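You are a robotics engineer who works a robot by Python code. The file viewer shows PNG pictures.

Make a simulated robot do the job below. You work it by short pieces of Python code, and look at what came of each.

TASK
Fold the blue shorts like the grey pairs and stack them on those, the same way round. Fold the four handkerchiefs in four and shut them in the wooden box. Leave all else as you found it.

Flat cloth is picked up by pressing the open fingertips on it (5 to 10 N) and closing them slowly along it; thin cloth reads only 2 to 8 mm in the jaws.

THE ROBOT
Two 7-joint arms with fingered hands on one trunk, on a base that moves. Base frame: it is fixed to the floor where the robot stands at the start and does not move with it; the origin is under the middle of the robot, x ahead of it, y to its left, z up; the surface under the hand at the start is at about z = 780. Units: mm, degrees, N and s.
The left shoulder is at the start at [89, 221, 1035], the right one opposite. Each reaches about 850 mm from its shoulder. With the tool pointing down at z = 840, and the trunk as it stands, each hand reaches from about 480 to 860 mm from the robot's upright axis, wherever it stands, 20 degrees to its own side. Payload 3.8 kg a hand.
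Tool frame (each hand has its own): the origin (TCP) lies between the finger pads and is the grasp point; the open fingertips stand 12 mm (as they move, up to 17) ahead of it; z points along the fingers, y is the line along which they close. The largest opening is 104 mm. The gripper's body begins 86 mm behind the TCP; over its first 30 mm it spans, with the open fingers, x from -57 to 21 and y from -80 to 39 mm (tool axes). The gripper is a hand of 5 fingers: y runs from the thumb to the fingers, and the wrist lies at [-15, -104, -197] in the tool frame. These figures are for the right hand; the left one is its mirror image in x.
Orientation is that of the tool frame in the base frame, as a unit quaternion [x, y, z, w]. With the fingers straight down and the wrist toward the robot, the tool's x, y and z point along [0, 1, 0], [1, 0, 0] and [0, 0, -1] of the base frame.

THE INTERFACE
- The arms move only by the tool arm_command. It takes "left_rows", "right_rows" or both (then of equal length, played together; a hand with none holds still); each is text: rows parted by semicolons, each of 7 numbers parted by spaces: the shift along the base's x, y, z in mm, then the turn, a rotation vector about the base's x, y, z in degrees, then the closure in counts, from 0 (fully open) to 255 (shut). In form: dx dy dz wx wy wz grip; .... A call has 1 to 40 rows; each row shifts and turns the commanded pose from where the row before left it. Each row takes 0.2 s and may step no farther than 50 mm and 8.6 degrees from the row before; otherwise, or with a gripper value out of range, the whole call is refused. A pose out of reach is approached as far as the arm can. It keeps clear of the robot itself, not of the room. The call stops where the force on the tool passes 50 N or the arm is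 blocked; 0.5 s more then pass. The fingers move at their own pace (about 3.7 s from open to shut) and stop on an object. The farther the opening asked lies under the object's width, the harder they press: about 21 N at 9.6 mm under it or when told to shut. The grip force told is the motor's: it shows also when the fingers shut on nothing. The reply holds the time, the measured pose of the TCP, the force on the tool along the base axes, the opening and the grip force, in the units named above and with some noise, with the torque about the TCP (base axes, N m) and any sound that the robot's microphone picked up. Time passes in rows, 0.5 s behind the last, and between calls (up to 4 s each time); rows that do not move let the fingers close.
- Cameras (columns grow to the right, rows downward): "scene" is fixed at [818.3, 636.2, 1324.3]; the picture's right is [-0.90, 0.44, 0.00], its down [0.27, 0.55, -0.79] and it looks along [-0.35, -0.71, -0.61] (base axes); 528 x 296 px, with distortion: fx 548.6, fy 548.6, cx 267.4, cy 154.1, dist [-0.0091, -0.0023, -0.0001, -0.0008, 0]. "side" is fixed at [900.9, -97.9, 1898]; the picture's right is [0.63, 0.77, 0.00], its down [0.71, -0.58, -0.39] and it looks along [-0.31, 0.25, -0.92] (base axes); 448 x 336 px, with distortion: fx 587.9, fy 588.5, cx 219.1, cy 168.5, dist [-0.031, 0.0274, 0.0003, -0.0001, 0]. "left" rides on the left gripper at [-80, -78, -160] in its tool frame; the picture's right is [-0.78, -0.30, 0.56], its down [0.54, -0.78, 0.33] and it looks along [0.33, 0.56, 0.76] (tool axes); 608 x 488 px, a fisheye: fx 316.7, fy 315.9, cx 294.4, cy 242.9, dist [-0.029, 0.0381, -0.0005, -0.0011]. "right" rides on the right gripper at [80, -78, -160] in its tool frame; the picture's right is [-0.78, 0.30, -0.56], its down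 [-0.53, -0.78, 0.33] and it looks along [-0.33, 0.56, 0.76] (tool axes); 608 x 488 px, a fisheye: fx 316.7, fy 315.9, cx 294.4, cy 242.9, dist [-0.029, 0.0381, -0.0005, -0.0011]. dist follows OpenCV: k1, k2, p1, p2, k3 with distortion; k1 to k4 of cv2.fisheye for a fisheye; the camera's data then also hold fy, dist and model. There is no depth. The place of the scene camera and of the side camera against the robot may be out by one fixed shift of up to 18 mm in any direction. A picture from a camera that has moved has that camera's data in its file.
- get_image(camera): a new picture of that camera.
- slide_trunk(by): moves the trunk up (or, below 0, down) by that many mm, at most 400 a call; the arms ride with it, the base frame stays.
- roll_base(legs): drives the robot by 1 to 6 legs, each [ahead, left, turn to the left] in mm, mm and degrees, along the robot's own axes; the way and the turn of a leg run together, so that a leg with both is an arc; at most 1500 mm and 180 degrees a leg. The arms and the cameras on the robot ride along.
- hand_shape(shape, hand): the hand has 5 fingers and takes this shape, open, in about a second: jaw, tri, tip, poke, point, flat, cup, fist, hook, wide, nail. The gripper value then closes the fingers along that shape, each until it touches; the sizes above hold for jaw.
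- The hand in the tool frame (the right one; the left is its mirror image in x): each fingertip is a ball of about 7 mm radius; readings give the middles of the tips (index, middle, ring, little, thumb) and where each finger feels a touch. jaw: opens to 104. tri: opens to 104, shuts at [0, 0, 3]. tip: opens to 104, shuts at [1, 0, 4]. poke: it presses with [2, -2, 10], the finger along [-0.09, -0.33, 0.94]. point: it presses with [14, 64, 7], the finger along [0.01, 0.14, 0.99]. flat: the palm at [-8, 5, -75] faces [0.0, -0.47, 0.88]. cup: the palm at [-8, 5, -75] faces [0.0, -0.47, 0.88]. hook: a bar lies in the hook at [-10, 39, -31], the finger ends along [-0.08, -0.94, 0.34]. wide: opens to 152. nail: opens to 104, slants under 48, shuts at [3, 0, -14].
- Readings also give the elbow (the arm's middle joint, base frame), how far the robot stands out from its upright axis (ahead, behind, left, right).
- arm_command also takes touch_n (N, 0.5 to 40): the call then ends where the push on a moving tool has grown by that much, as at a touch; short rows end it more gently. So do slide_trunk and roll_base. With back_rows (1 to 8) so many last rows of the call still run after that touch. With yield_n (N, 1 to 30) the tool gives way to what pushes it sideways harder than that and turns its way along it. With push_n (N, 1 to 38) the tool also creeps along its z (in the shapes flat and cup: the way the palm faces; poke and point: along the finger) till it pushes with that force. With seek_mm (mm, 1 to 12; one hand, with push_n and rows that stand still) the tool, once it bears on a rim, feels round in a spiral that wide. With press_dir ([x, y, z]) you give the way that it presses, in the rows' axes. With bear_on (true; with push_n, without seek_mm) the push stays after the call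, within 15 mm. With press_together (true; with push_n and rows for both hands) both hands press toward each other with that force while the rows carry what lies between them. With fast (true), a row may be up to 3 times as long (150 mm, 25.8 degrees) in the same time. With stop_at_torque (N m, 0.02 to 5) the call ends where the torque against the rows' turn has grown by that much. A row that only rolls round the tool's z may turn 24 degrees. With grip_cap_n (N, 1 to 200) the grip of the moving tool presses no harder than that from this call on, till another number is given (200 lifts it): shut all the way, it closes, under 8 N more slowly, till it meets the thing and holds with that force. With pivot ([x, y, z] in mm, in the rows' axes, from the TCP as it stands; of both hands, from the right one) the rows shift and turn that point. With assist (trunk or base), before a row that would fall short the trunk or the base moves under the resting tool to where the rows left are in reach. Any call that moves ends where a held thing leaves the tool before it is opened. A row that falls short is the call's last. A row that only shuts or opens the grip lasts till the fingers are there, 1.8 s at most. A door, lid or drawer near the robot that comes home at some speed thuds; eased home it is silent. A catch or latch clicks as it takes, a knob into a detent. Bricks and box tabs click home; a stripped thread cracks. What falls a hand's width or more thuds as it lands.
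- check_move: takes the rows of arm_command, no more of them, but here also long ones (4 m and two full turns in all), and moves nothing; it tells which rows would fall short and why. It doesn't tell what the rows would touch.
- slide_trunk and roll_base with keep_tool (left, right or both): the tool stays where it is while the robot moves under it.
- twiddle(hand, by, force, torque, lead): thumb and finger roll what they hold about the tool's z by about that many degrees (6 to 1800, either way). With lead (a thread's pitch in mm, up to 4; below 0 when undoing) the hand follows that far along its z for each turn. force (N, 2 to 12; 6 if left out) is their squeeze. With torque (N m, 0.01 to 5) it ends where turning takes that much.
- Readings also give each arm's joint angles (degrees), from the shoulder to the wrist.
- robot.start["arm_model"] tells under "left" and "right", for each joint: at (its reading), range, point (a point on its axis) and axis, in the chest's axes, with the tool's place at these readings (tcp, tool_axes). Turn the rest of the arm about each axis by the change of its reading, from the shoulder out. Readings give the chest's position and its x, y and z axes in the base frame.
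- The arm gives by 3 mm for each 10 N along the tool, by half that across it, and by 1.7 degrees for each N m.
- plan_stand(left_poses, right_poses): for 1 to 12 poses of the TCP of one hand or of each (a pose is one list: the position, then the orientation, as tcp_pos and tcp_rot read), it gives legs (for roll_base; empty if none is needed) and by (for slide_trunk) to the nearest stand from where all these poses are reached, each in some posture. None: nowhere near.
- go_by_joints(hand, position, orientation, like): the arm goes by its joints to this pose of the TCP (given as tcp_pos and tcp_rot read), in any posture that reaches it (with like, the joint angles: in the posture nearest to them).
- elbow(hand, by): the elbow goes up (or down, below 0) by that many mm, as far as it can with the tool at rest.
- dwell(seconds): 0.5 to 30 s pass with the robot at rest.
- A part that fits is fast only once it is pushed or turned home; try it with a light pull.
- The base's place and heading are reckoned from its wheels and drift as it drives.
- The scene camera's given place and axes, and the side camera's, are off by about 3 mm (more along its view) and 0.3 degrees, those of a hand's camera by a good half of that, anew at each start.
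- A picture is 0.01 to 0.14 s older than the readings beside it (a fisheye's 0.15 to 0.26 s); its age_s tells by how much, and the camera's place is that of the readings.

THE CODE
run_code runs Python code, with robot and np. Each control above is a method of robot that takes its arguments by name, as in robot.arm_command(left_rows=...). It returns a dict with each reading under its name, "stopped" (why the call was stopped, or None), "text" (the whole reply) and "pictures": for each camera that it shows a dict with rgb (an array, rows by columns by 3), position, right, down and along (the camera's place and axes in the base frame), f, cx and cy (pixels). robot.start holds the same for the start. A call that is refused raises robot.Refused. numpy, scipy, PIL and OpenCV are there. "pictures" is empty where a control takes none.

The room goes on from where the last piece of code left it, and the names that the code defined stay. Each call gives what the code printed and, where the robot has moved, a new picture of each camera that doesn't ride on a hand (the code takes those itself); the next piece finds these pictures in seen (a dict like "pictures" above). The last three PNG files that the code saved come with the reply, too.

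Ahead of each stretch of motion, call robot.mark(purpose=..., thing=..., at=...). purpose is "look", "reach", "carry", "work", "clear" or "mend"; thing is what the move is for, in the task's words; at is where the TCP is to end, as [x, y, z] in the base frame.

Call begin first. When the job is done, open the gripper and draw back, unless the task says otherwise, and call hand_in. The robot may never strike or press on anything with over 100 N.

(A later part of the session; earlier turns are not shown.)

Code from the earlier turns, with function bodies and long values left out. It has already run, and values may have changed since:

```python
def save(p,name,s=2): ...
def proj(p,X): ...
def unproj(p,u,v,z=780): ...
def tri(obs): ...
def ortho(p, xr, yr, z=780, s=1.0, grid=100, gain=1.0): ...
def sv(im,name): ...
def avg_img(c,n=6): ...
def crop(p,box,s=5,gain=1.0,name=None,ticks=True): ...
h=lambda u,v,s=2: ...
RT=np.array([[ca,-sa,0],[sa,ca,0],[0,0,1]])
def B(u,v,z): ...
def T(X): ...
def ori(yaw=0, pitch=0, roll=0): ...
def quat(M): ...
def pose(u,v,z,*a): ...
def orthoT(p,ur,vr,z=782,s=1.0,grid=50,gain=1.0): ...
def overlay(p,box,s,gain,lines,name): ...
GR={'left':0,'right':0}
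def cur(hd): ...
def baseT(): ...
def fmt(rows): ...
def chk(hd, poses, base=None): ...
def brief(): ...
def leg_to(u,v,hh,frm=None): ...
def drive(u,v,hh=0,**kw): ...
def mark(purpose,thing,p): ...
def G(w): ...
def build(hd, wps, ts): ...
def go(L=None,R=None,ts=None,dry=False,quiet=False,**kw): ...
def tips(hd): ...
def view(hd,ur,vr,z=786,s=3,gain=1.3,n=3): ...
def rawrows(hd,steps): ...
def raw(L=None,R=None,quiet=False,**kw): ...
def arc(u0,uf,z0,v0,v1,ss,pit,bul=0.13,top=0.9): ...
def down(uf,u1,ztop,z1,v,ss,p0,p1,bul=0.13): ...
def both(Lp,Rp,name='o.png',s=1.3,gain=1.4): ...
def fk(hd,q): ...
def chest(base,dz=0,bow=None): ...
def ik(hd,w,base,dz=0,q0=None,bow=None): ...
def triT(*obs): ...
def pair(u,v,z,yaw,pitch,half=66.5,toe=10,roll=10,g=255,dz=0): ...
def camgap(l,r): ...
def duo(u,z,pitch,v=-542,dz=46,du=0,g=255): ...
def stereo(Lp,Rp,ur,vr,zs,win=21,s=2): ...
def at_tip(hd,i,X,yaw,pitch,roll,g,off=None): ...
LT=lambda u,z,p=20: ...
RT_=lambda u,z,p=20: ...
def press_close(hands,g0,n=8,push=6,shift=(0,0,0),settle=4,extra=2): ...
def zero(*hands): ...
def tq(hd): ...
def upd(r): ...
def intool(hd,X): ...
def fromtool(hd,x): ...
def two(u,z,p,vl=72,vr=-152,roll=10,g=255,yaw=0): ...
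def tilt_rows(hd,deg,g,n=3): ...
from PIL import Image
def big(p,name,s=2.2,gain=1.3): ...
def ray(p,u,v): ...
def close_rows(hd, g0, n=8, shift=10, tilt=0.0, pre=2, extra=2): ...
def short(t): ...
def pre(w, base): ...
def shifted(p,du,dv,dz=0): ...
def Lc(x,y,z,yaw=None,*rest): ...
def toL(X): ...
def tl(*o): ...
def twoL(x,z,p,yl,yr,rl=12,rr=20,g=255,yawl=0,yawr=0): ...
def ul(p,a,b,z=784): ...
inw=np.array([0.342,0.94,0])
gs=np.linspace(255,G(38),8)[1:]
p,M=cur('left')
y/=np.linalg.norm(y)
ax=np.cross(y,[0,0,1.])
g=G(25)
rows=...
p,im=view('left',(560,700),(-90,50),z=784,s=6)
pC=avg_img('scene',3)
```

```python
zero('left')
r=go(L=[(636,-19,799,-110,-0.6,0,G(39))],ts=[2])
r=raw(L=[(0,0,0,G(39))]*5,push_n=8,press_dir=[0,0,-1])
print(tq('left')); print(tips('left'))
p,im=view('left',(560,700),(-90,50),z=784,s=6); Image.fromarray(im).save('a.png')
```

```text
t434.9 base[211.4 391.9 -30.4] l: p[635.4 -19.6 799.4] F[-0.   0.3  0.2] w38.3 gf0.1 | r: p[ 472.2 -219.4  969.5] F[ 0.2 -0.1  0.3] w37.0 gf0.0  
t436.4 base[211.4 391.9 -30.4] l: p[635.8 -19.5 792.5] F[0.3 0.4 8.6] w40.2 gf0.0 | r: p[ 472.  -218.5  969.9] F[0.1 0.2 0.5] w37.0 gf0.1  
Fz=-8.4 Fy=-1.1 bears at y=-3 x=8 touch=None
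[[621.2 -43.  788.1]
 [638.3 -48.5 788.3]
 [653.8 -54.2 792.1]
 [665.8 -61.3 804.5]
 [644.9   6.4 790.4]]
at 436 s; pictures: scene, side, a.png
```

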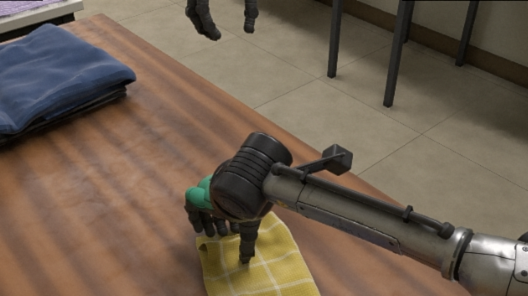

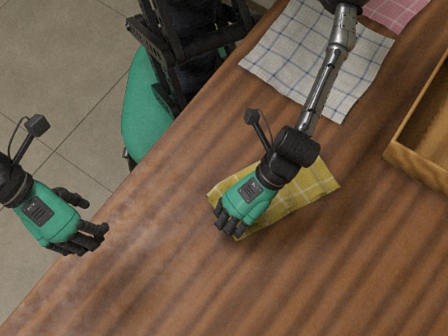

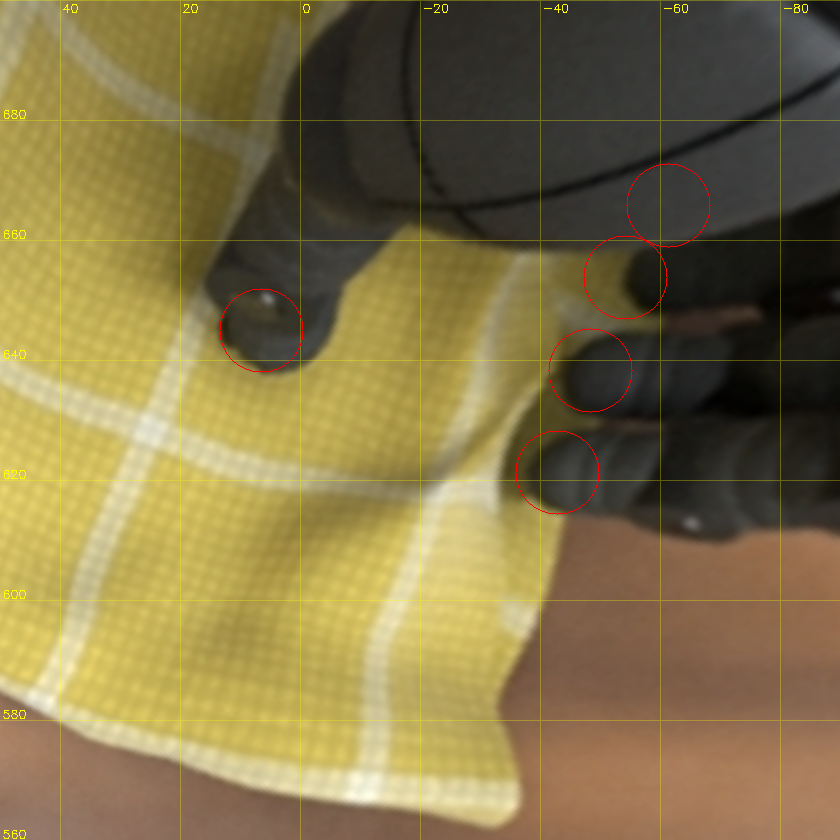

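```python
rows=close_rows('left',G(39),n=9,shift=19,tilt=0,pre=0)
r=upd(robot.arm_command(left_rows=fmt(rows),push_n=8,press_dir=[0,0,-1])); GR['left']=255; brief(); print(tq('left'))
mark('carry','yellow handkerchief',(652,22,860))
r=go(L=[(652,24,865,-110,0,0,255)],ts=[5])
pL=avg_img('left',2); pC=avg_img('scene',3); pS=avg_img('side',3)
crop(pL,(200,190,440,430),s=4,gain=1.2,name='b.png'); crop(pC,(160,150,320,296),s=6,gain=1.4,name='c.png'); crop(pS,(190,140,330,260),s=6,gain=1.4,name='a.png')
```

```text
t438.8 base[211.5 391.8 -30.4] l: p[637.4  -1.9 791.9] F[ 0.2 -2.4  9. ] w9.5 gf21.4 | r: p[ 471.9 -218.7  969.9] F[0.1 0.1 0.4] w37.0 gf0.0  
Fz=-8.8 Fy=1.7 bears at y=20 x=-3 touch=None
t440.6 base[211.4 391.9 -30.4] l: p[652.6  25.  860.2] F[ 0.3 -0.6  0.5] w6.2 gf21.2 | r: p[ 472.6 -219.3  969.7] F[0.1 0.2 0.4] w37.0 gf0.2
at 441 s; pictures: scene, side, b.png, c.png, a.png
```

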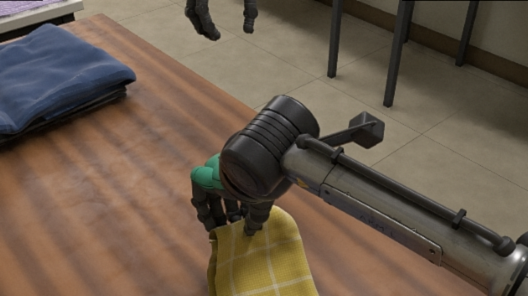

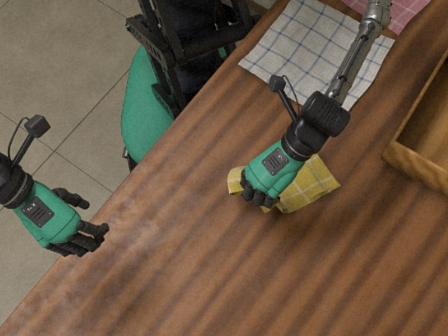

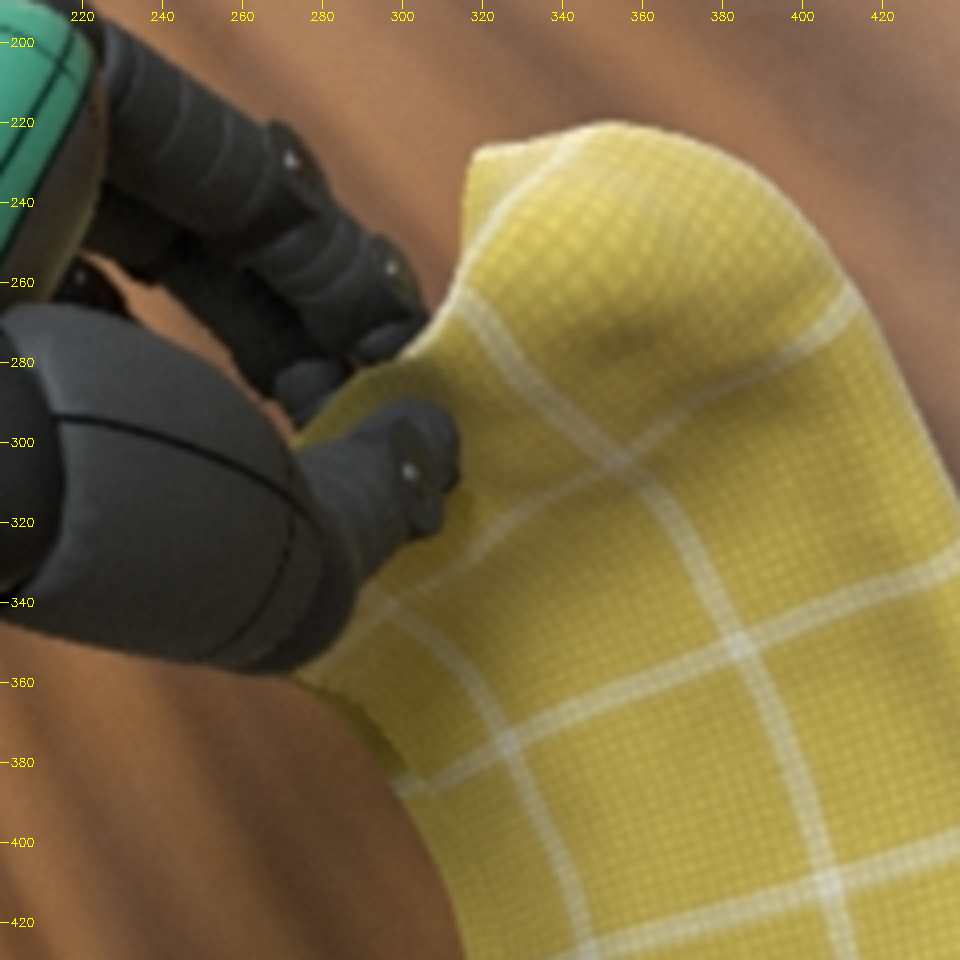

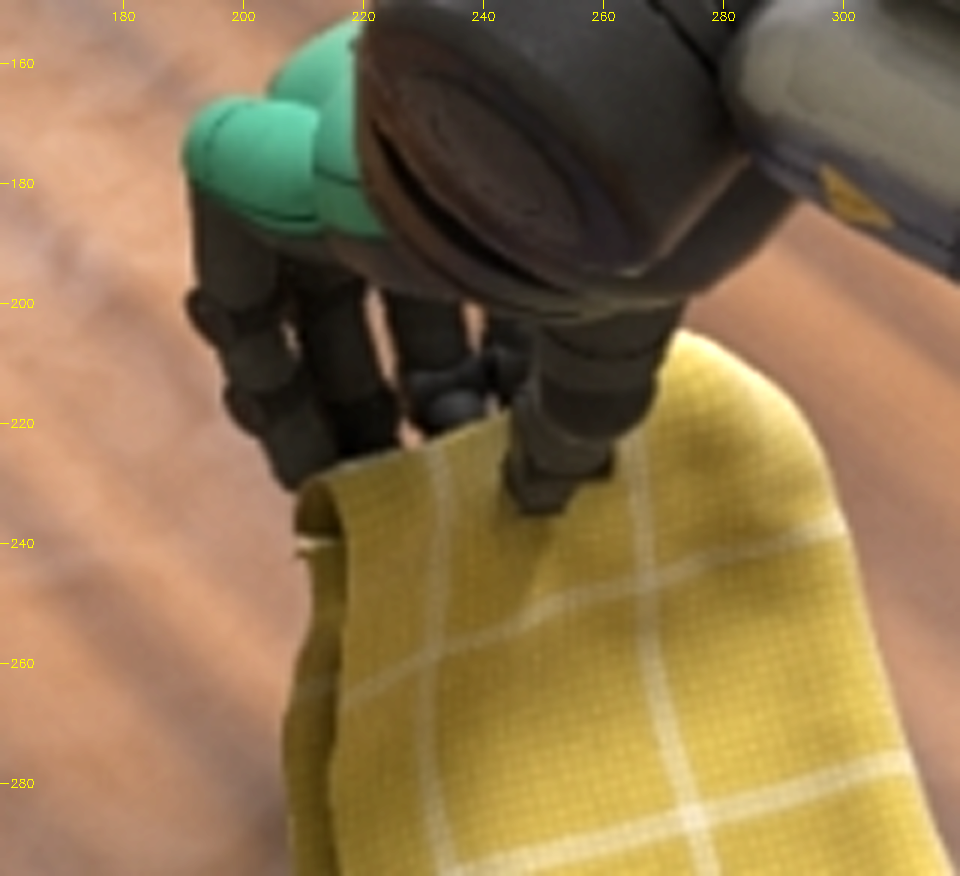

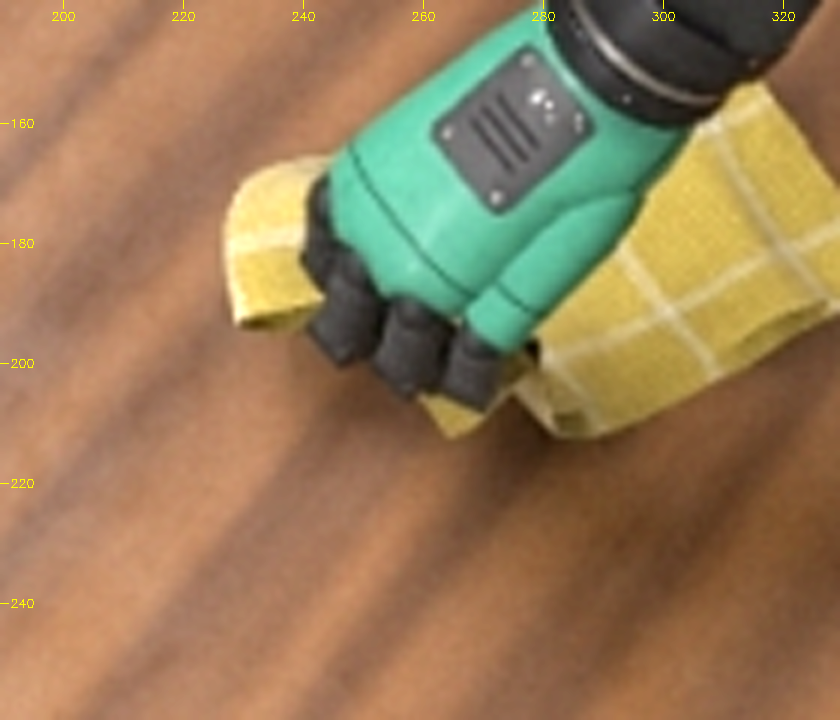

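```python
Lw=[(678,90,940,-108,0,0,255),(705,165,1040,-104,4,0,255),(770,250,1110,-97,10,0,255),(895,405,1112,-89,14,0,255)]
mark('carry','yellow handkerchief',Lw[-1][:3])
r=go(L=Lw,ts=[4,8,13,23])
```

```text
t445.7 base[211.4 391.9 -30.4] l: p[ 895.1  405.4 1111.9] F[-0.6 -0.5 -0.1] w6.2 gf21.1 | r: p[ 472.5 -219.2  969.7] F[0.1 0.4 0.3] w37.0 gf0.0
at 446 s; pictures: scene, side
```

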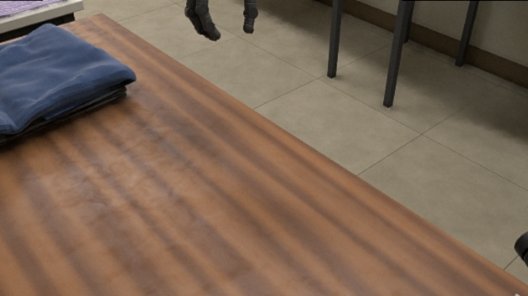

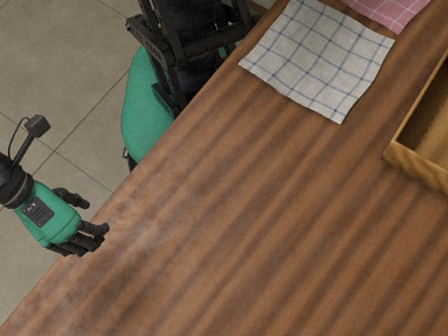

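```python
pL=avg_img('left',3); pR=avg_img('right',3); pS=avg_img('side',3)
crop(pL,(190,130,490,430),s=3,gain=1.25,name='a.png'); big(pR,'b.png',1.6,1.3); crop(pS,(370,20,448,200),s=5,gain=1.4,name='c.png'); brief()
```

```text
t445.7 base[211.4 391.9 -30.4] l: p[ 895.1  405.4 1111.9] F[-0.6 -0.5 -0.1] w6.2 gf21.1 | r: p[ 472.5 -219.2  969.7] F[0.1 0.4 0.3] w37.0 gf0.0
at 447 s; pictures: a.png, b.png, c.png
```

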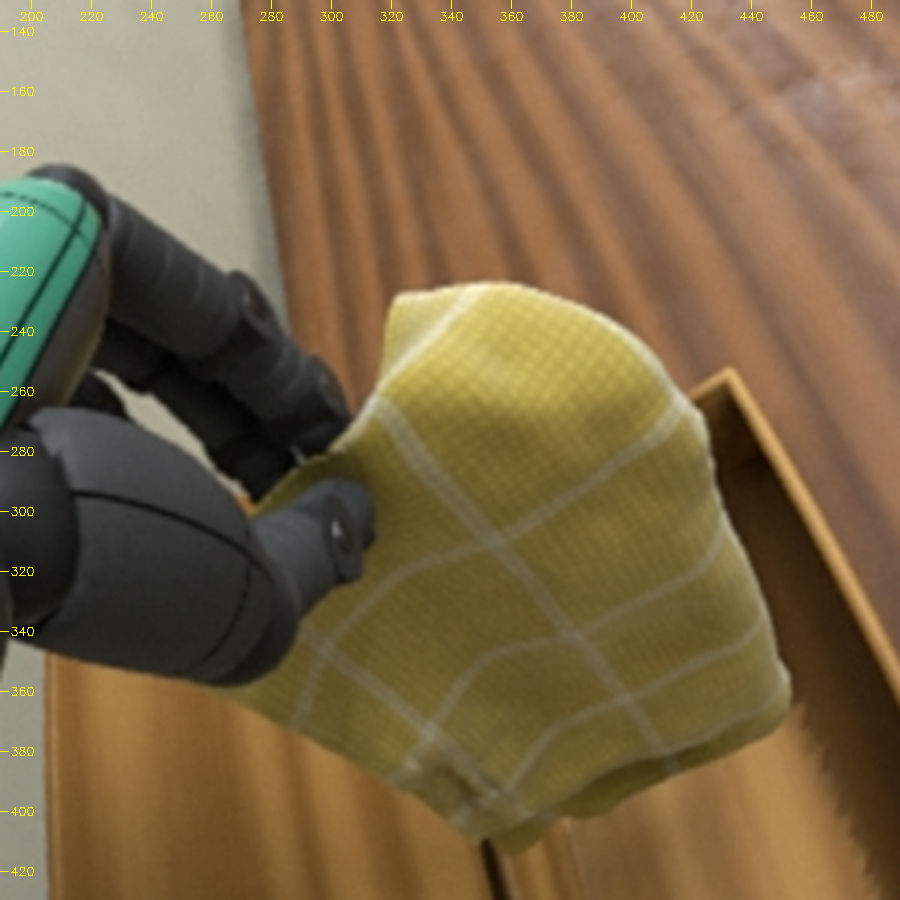

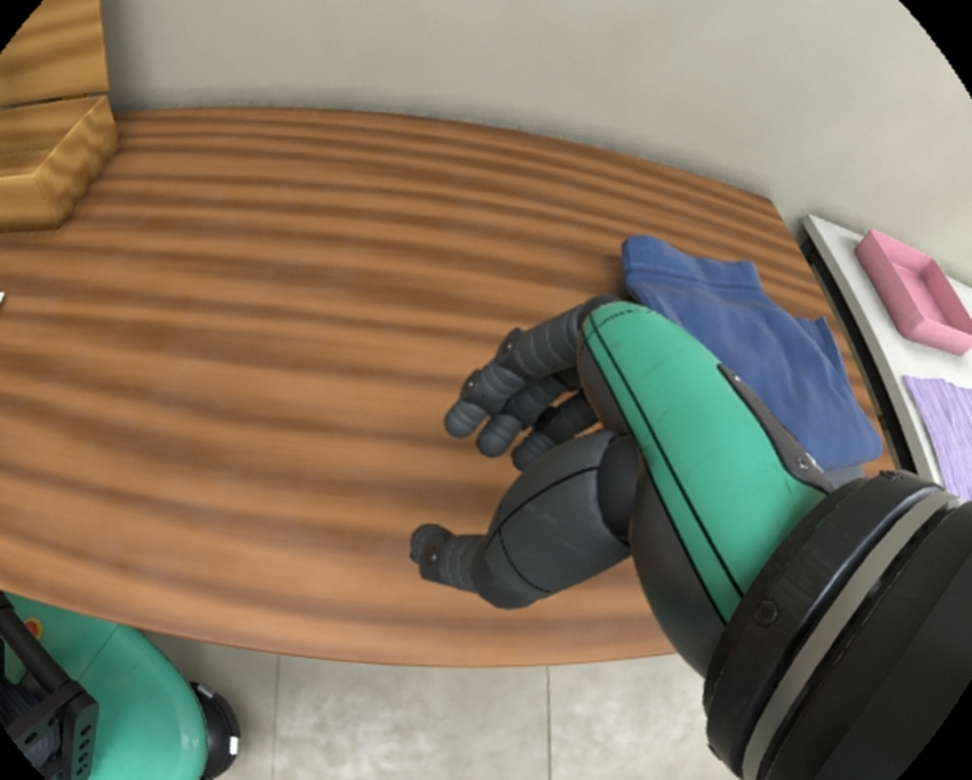

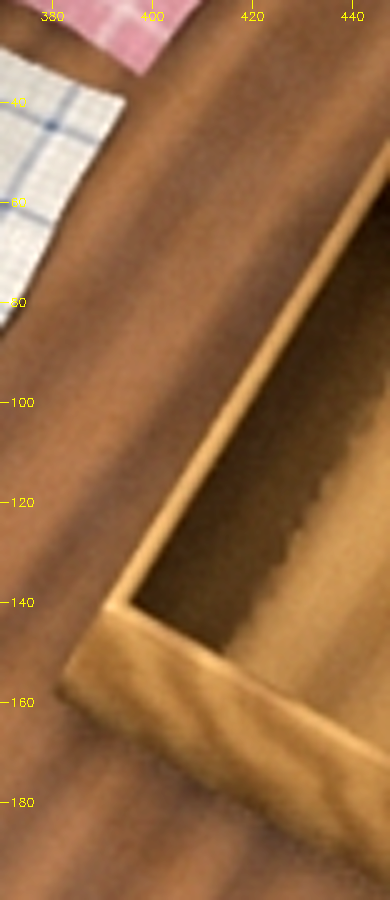

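```python
for z in(890,900,910): print(z,T(unproj(pL,451,368,z)).round(0),T(unproj(pL,361,414,z)).round(0),T(unproj(pL,413,389,z)).round(0))
print('box nr',T(unproj(pL,433,252,860)).round(0),'near wall',T(unproj(pL,489,352,860)).round(0), 'inner floor corner',T(unproj(pL,441,284,790)).round(0))
big(pL,'a.png',2,1.2)
```

```text
890 [854. 421. 890.] [975. 429. 890.] [903. 424. 890.]
900 [853. 424. 900.] [970. 431. 900.] [901. 427. 900.]
910 [851. 426. 910.] [966. 434. 910.] [898. 429. 910.]
box nr [811. 247. 860.] near wall [807. 418. 860.] inner floor corner [825. 261. 790.]
at 447 s; pictures: a.png
```

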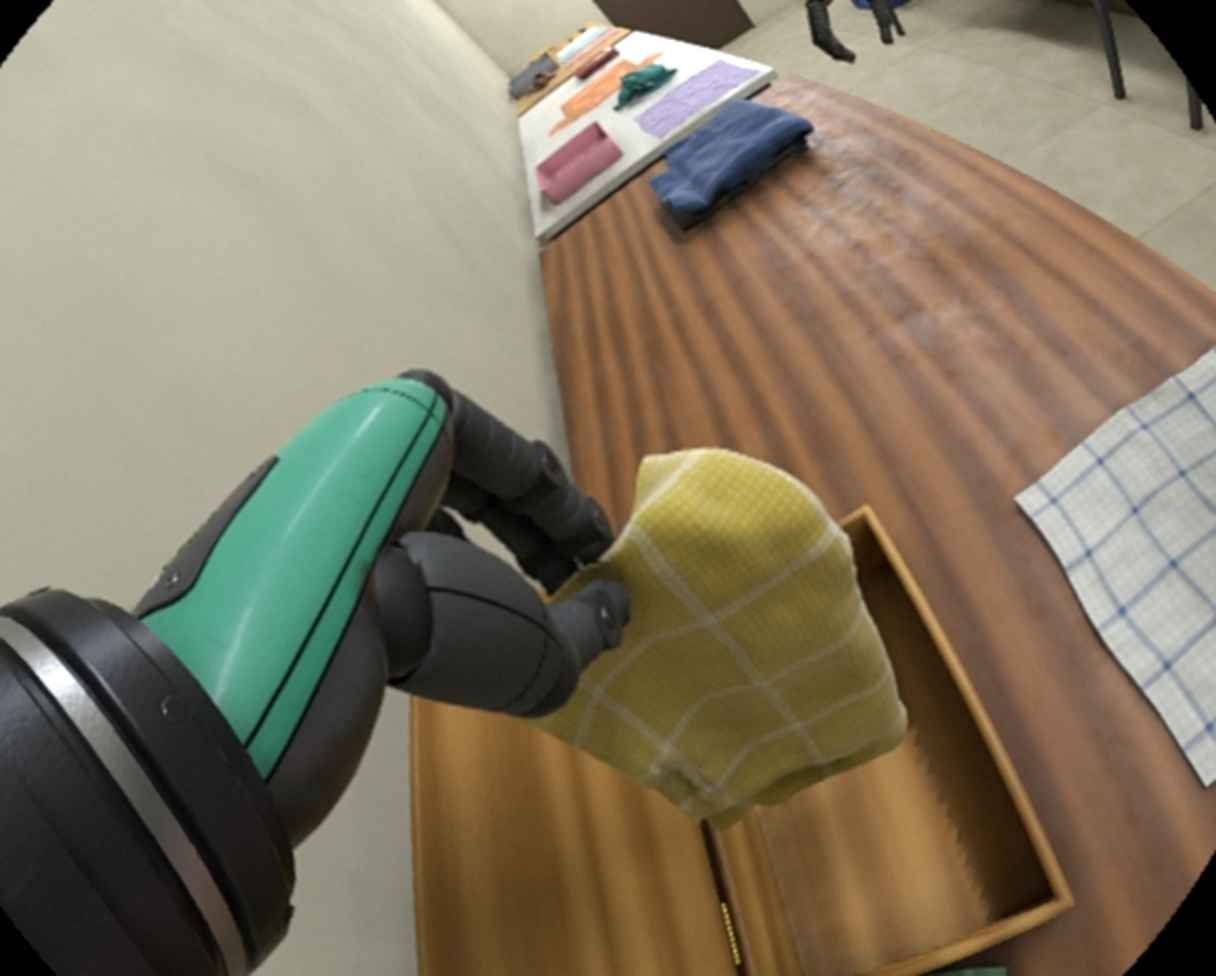

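```python
Lw=[(886,398,1040,-91,12,0,255),(887,388,1003,-91,11,0,255),(896,340,945,-90,8,0,255),(905,292,884,-89,6,0,255)]
mark('work','yellow handkerchief',Lw[-1][:3])
r=go(L=Lw,ts=[5,8,13,19])
pL=avg_img('left',2); pS=avg_img('side',3)
big(pL,'a.png',2,1.3); crop(pS,(370,60,448,200),s=6,gain=1.4,name='c.png')
```

```text
t451.4 base[211.4 391.9 -30.4] l: p[904.9 291.8 883.5] F[ 0.2 -0.1  0. ] w6.2 gf21.2 | r: p[ 472.6 -219.2  969.7] F[0.1 0.2 0.3] w37.0 gf0.0
at 451 s; pictures: scene, side, a.png, c.png
```

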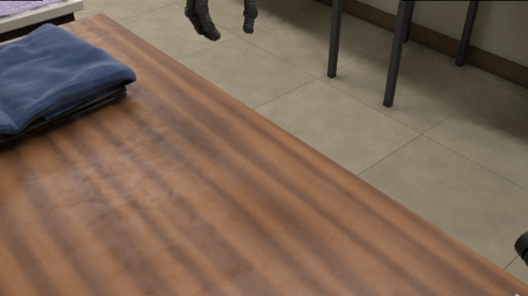

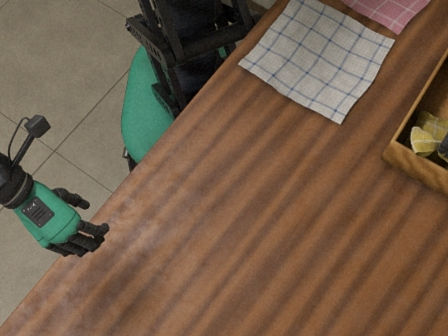

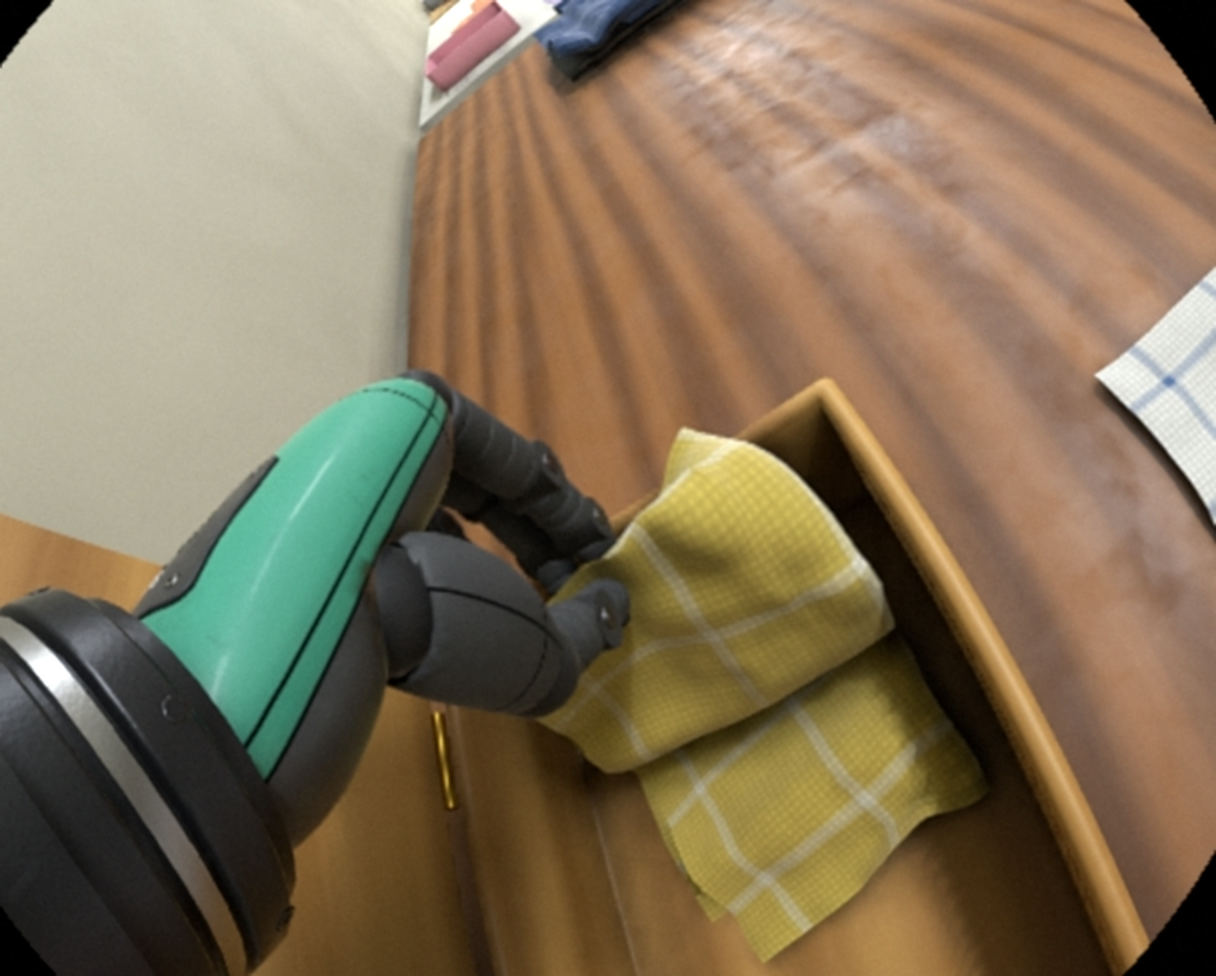

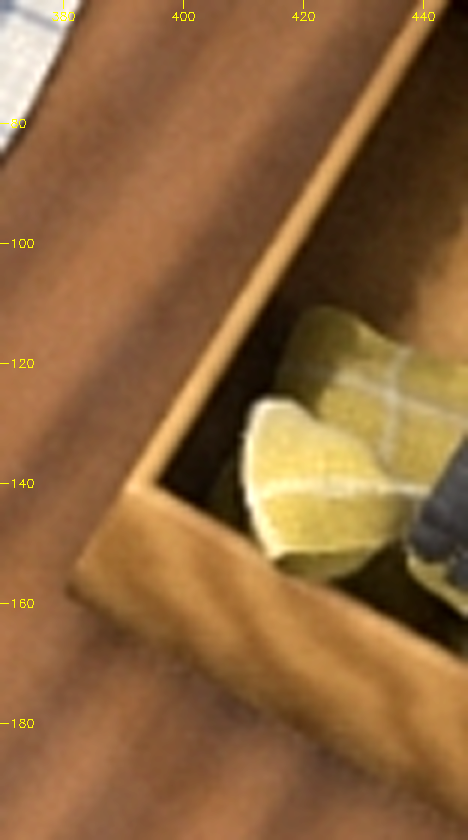

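```python
for nm,(a,b) in dict(nc=(494,396),fc=(383,481),fc2=(357,460),m1=(448,422),m2=(403,465),x1=(434,402),x2=(384,440),x3=(397,349),x4=(350,393)).items(): print(nm,T(unproj(pL,a,b,793)).round(0))
print('box nr',T(unproj(pL,413,189,860)).round(0),'floor corner',T(unproj(pL,436,246,790)).round(0),'back floor',T(unproj(pL,312,470,790)).round(0))
print('shoulder',triT((pL,342,215),(shifted(pS,-12,-32),415,152)), triT((pL,432,283),(shifted(pS,-12,-32),412,127)))
```

```text
nc [829. 387. 793.]
fc [928. 418. 793.]
fc2 [944. 395. 793.]
m1 [866. 390. 793.]
m2 [909. 410. 793.]
x1 [870. 372. 793.]
x2 [917. 386. 793.]
x3 [882. 320. 793.]
x4 [933. 338. 793.]
box nr [810. 247. 860.] floor corner [816. 257. 790.] back floor [990. 394. 790.]
shoulder (array([859.9, 248. , 880.1]), array([0.6, 0.6])) (array([830.5, 309.7, 852.7]), array([0.8, 0.8]))
at 451 s; pictures: none, as the robot has not moved
```

```python
Lw=[(904,322,862,-82,15,0,255),(902,345,814,-78,26,0,255)]
mark('work','yellow handkerchief',Lw[-1][:3])
r=go(L=Lw,ts=[4,9])
pL=avg_img('left',2); pS=avg_img('side',3)
crop(pL,(180,130,520,470),s=3,gain=1.5,name='a.png'); crop(pS,(370,60,448,200),s=6,gain=1.6,name='c.png')
```

```text
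t453.6 base[211.5 391.8 -30.4] l: p[902.  345.  814.5] F[-0.2 -0.1  0. ] w6.2 gf20.7 | r: p[ 472.5 -219.1  969.9] F[0.2 0.3 0.2] w37.0 gf0.2
at 454 s; pictures: scene, side, a.png, c.png
```

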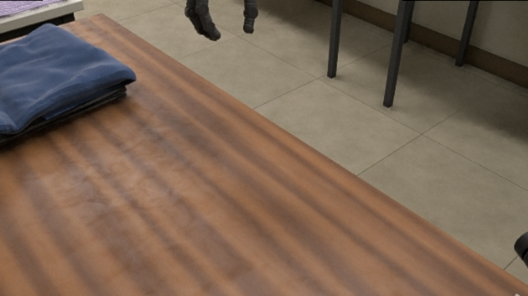

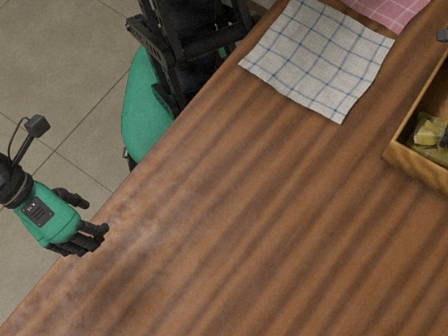

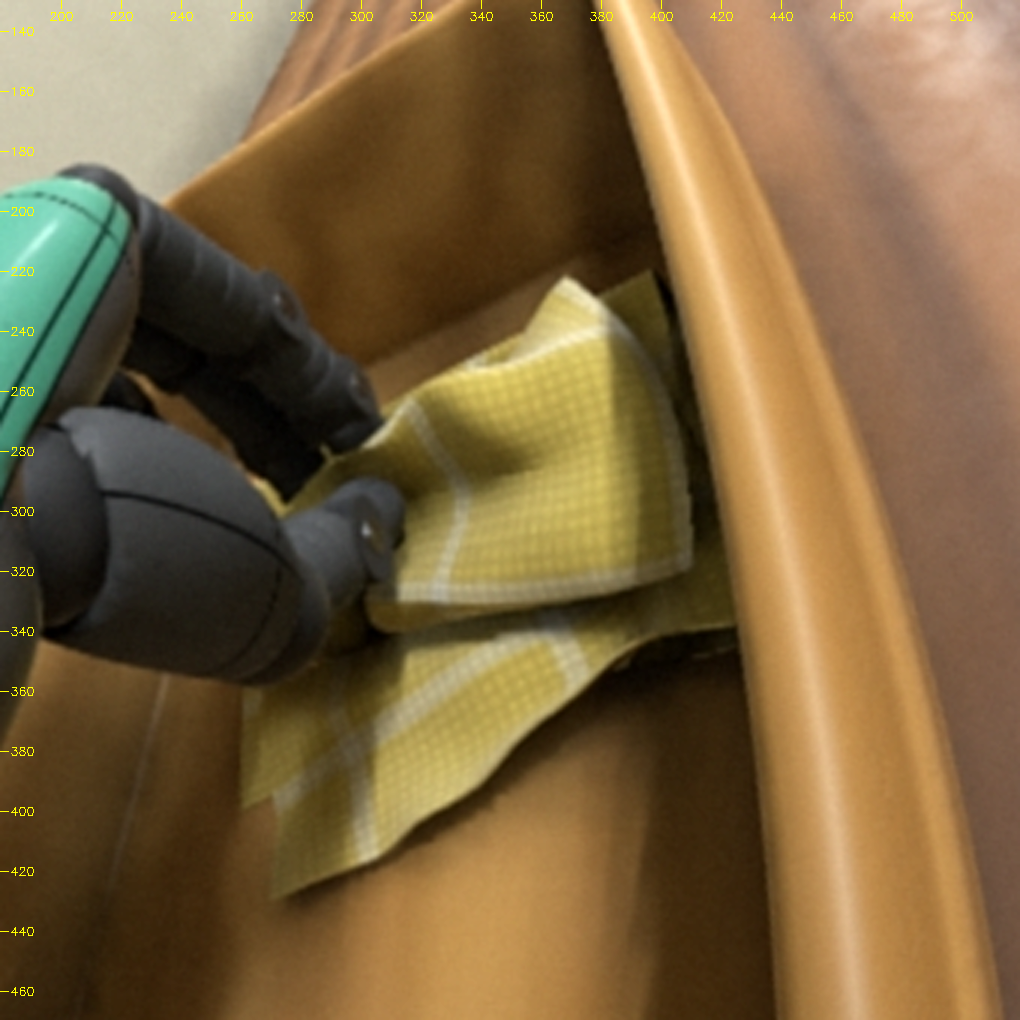

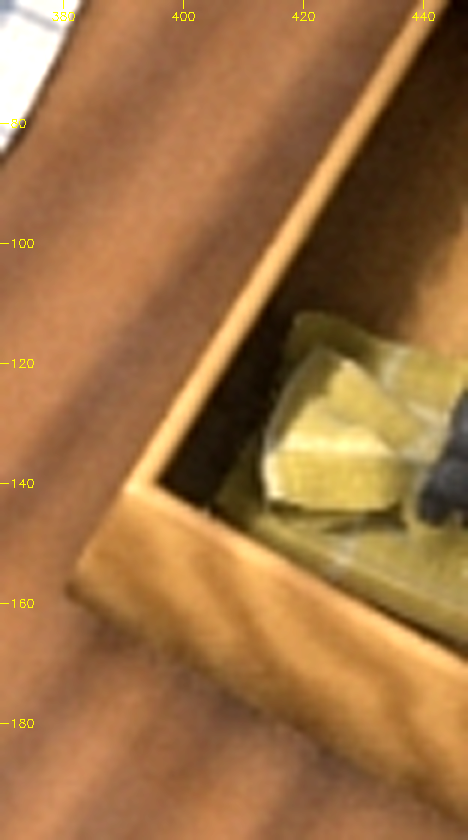

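```python
pSs=shifted(pS,-12,-32)
print('fold near corner',triT((pL,397,220),(pSs,406,144)),T(unproj(pL,397,220,797)).round(0))
for z in(797,805,815): print(z,'top 2nd stripe',T(unproj(pL,327,328,z)).round(0),T(unproj(pL,408,318,z)).round(0))
print('top 2nd stripe near end',triT((pL,408,318),(pSs,423,118)))
print('shoulder',triT((pL,368,222),(pSs,414.5,143)),triT((pL,384,240),(pSs,414,135)))
print('bottom 1st stripe',T(unproj(pL,364,339,794)).round(0),T(unproj(pL,297,375,794)).round(0),'end',T(unproj(pL,373,358,794)).round(0),T(unproj(pL,303,416,794)).round(0))
print(tips('left'))
```

```text
fold near corner (array([837. , 297.7, 804.5]), array([1.4, 1.4])) [838. 287. 797.]
797 top 2nd stripe [893. 357. 797.] [841. 369. 797.]
805 top 2nd stripe [887. 364. 805.] [838. 375. 805.]
815 top 2nd stripe [879. 372. 815.] [834. 383. 815.]
top 2nd stripe near end (array([838.2, 373.8, 803.2]), array([0.2, 0.2]))
shoulder (array([851.2, 302.8, 817. ]), array([0.2, 0.2])) (array([842.5, 321.3, 812.8]), array([0.7, 0.7]))
bottom 1st stripe [869. 371. 794.] [915. 383. 794.] end [863. 385. 794.] [906. 411. 794.]
[[900.3 331.1 816.2]
 [913.5 338.8 815.3]
 [930.2 345.8 816.2]
 [944.1 352.7 828.5]
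 [901.  345.7 815.3]]
at 454 s; pictures: none, as the robot has not moved
```

```python
Lw=[(900,345,880,-84,22,0,255),(897,385,965,-89,20,0,255),(895,432,1022,-91,20,0,255)]
mark('mend','yellow handkerchief',Lw[-1][:3])
r=go(L=Lw,ts=[4,9,15])
pL=avg_img('left',2); crop(pL,(220,170,540,490),s=3,gain=1.4,name='a.png')
Lw=[(896,415,995,-91,20,0,255),(898,365,955,-91,20,0,255)]
r=go(L=Lw,ts=[3,8])
pL=avg_img('left',2); crop(pL,(220,170,540,490),s=3,gain=1.4,name='b.png')
```

```text
t457.3 base[211.4 391.9 -30.4] l: p[ 895.1  432.4 1022.2] F[-0.7 -0.1 -0.7] w6.2 gf21.2 | r: p[ 472.6 -219.2  969.7] F[0.1 0.2 0.3] w37.0 gf0.1  
t460.6 base[211.4 391.9 -30.4] l: p[898.1 364.4 954.2] F[-0.8  0.2 -0.3] w6.2 gf20.8 | r: p[ 472.7 -219.3  969.6] F[0.2 0.3 0.2] w37.0 gf0.0
at 461 s; pictures: scene, side, a.png, b.png
```

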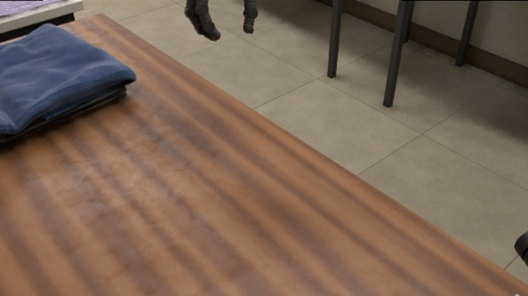

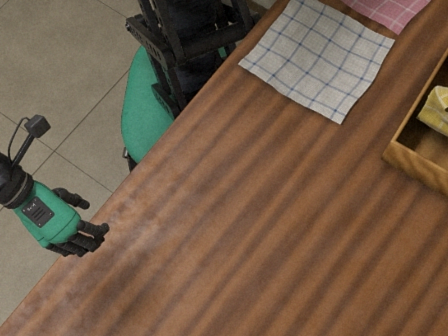

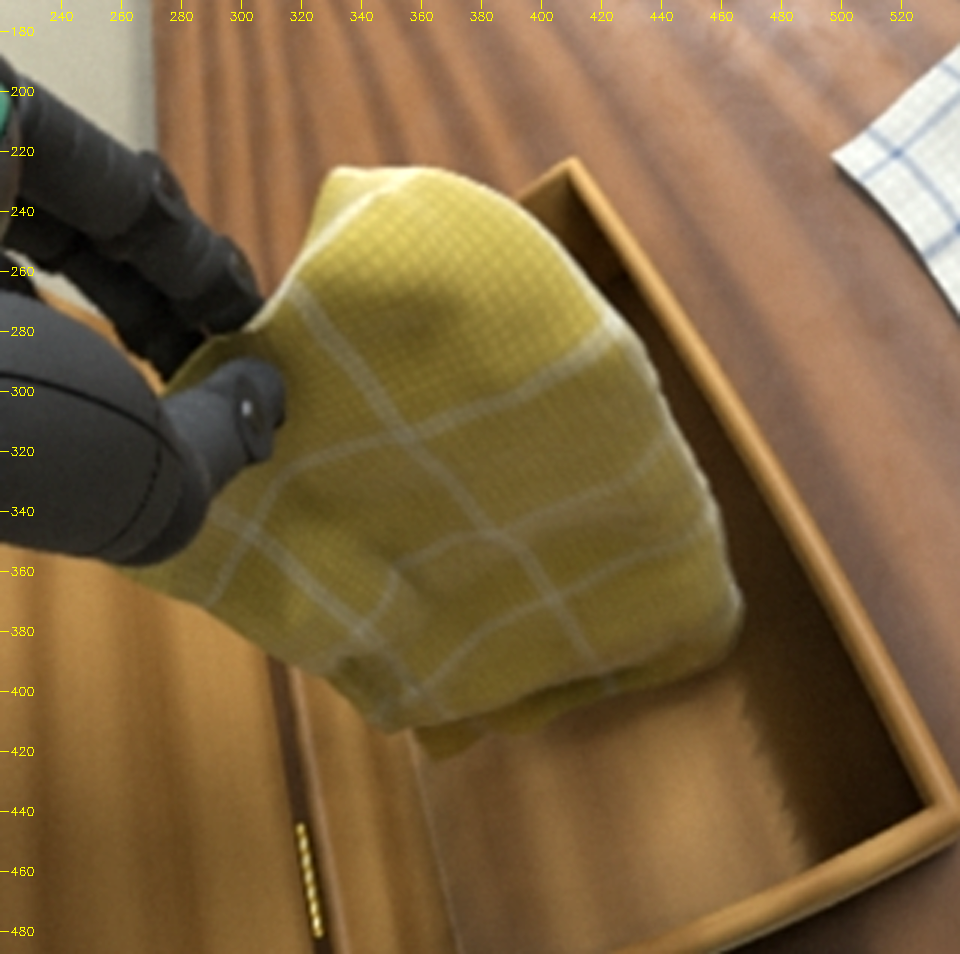

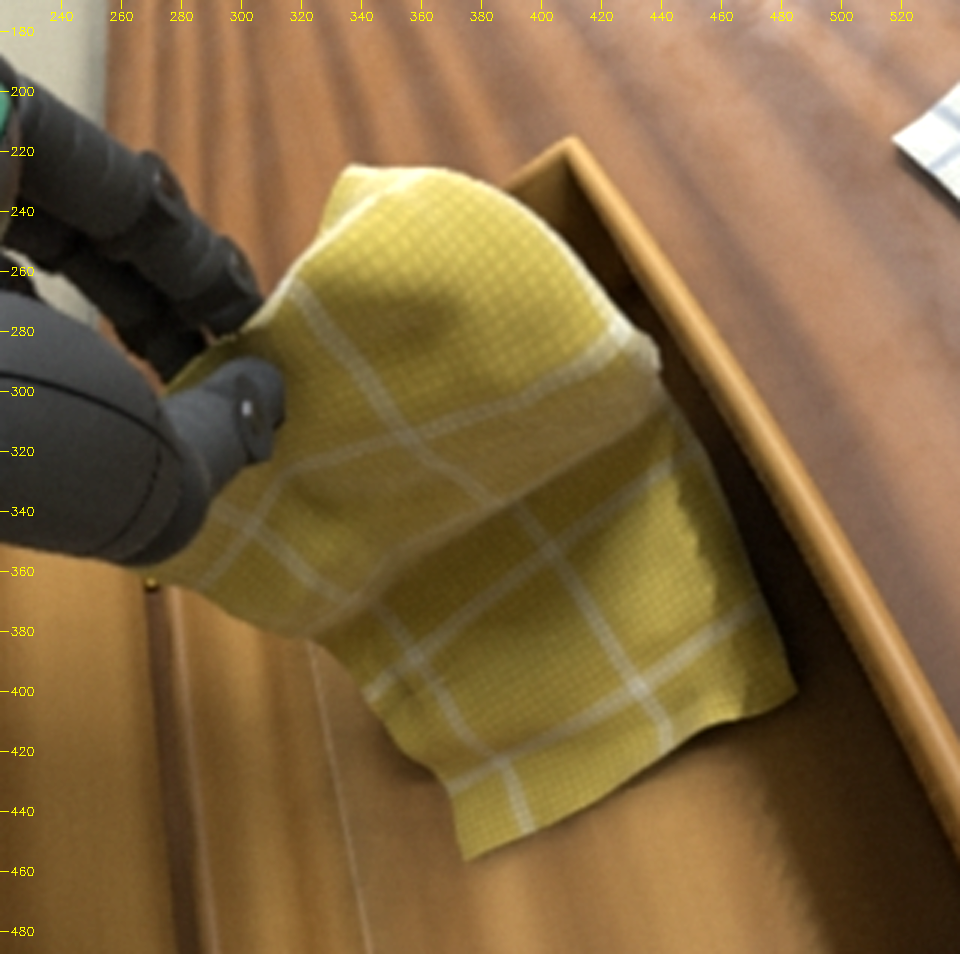

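```python
for nm,(a,b) in dict(nc=(485,400),fc=(374,456),m1=(443,420),m2=(396,447),x1=(433,399),x2=(387,423),x3=(405,352),x4=(358,388)).items(): print(nm,T(unproj(pL,a,b,793)).round(0))
```

```text
nc [834. 426. 793.]
fc [946. 433. 793.]
m1 [874. 425. 793.]
m2 [923. 431. 793.]
x1 [876. 402. 793.]
x2 [925. 405. 793.]
x3 [886. 342. 793.]
x4 [946. 356. 793.]
at 461 s; pictures: none, as the robot has not moved
```

```python
mark('work','yellow handkerchief',(900,280,903))
r=go(L=[(899,318,935,-90,20,0,255),(900,280,903,-89,20,0,255)],ts=[4,8])
pL=avg_img('left',2); crop(pL,(220,170,540,490),s=3,gain=1.4,name='b.png')
pS=avg_img('side',3); crop(pS,(370,60,448,200),s=6,gain=1.6,name='c.png')
im=orthoT(pL,(800,1000),(230,460),793,4,grid=20,gain=1.5); Image.fromarray(im).save('a.png')
```

```text
t462.7 base[211.5 391.8 -30.4] l: p[899.8 280.4 903.5] F[-0.7 -0.  -0.3] w6.2 gf20.7 | r: p[ 472.7 -219.3  969.6] F[0.2 0.3 0.4] w37.0 gf0.1
at 463 s; pictures: scene, side, b.png, c.png, a.png
```

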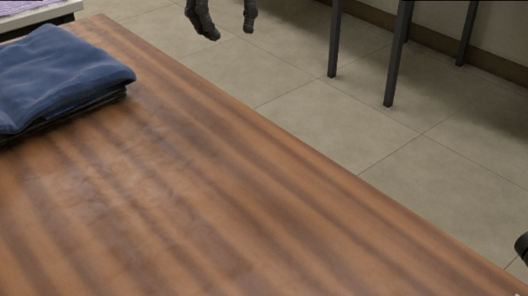

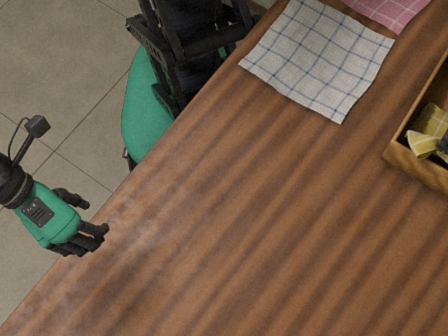

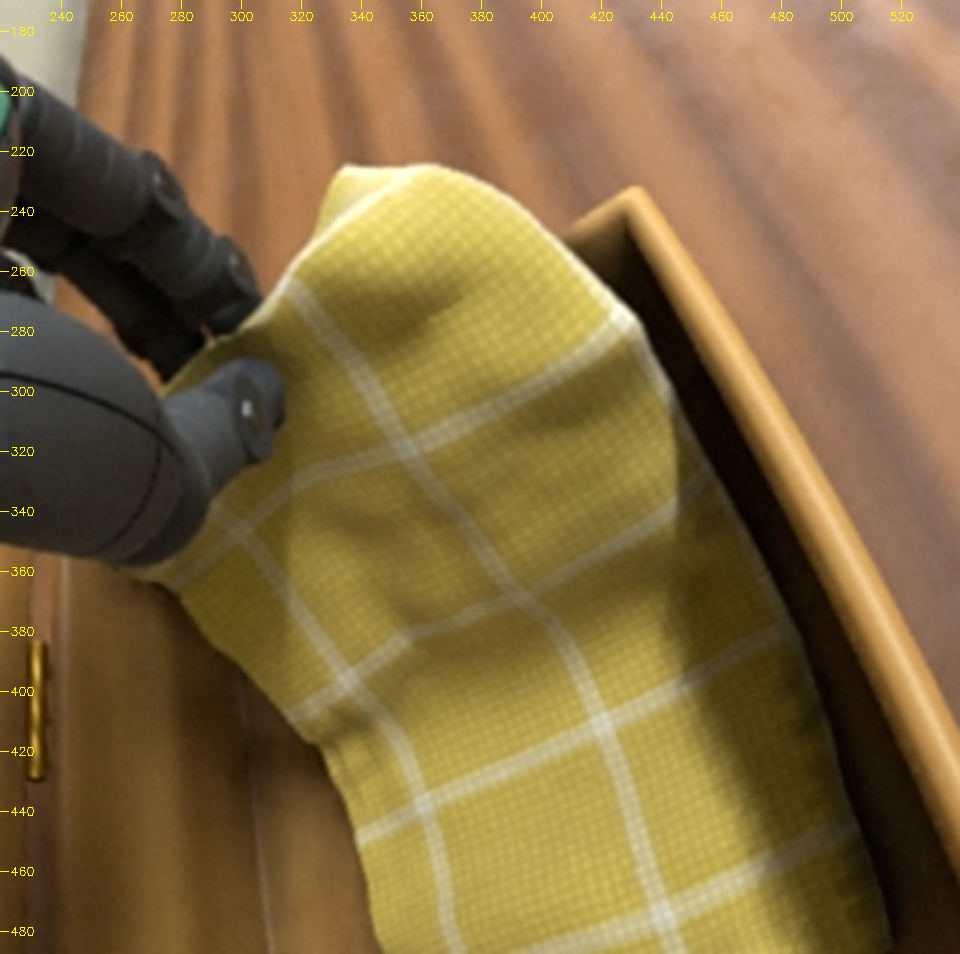

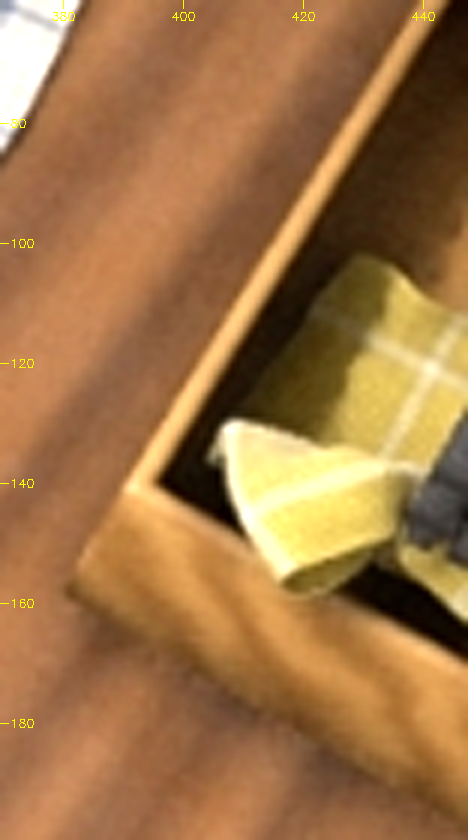

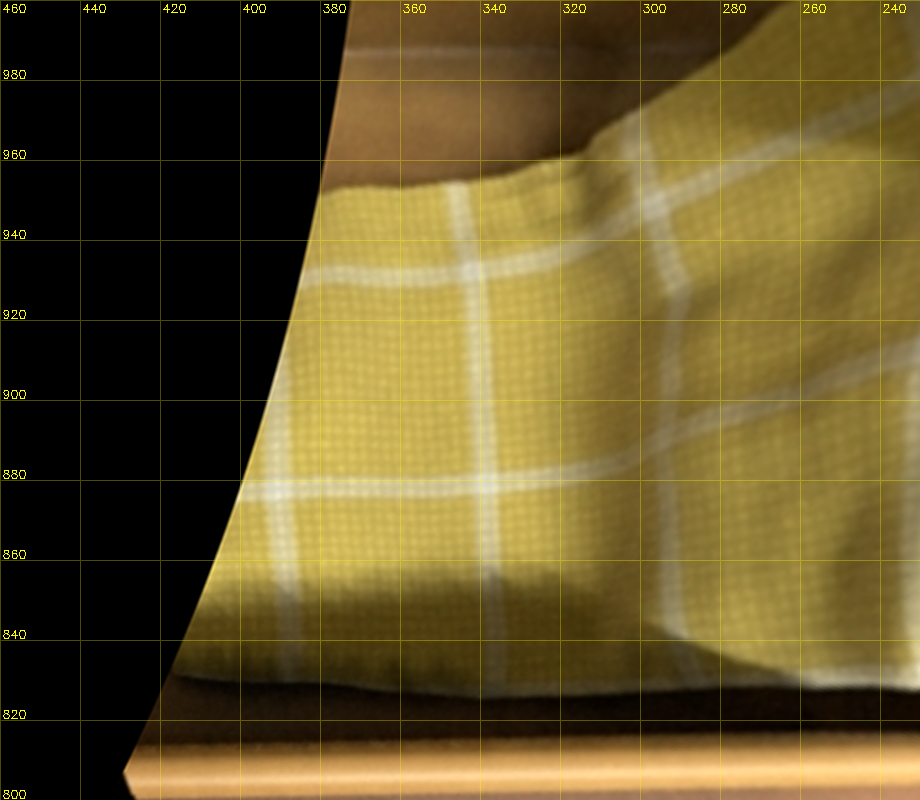

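```python
mark('work','yellow handkerchief',(898,358,816))
r=go(L=[(899,310,890,-89,25,0,255),(898,343,860,-89,29,0,255),(898,360,832,-89,30,0,255)],ts=[3,6,9])
pL=avg_img('left',2); crop(pL,(200,150,520,470),s=3,gain=1.5,name='b.png')
pS=avg_img('side',3); crop(pS,(370,60,448,200),s=6,gain=1.7,name='c.png')
```

```text
t465.5 base[211.4 391.9 -30.4] l: p[897.7 360.2 831.9] F[-0.9 -0.1 -0.6] w6.2 gf20.5 | r: p[ 472.5 -219.1  969.8] F[-0.   0.3  0.4] w37.0 gf0.1
at 466 s; pictures: scene, side, b.png, c.png
```

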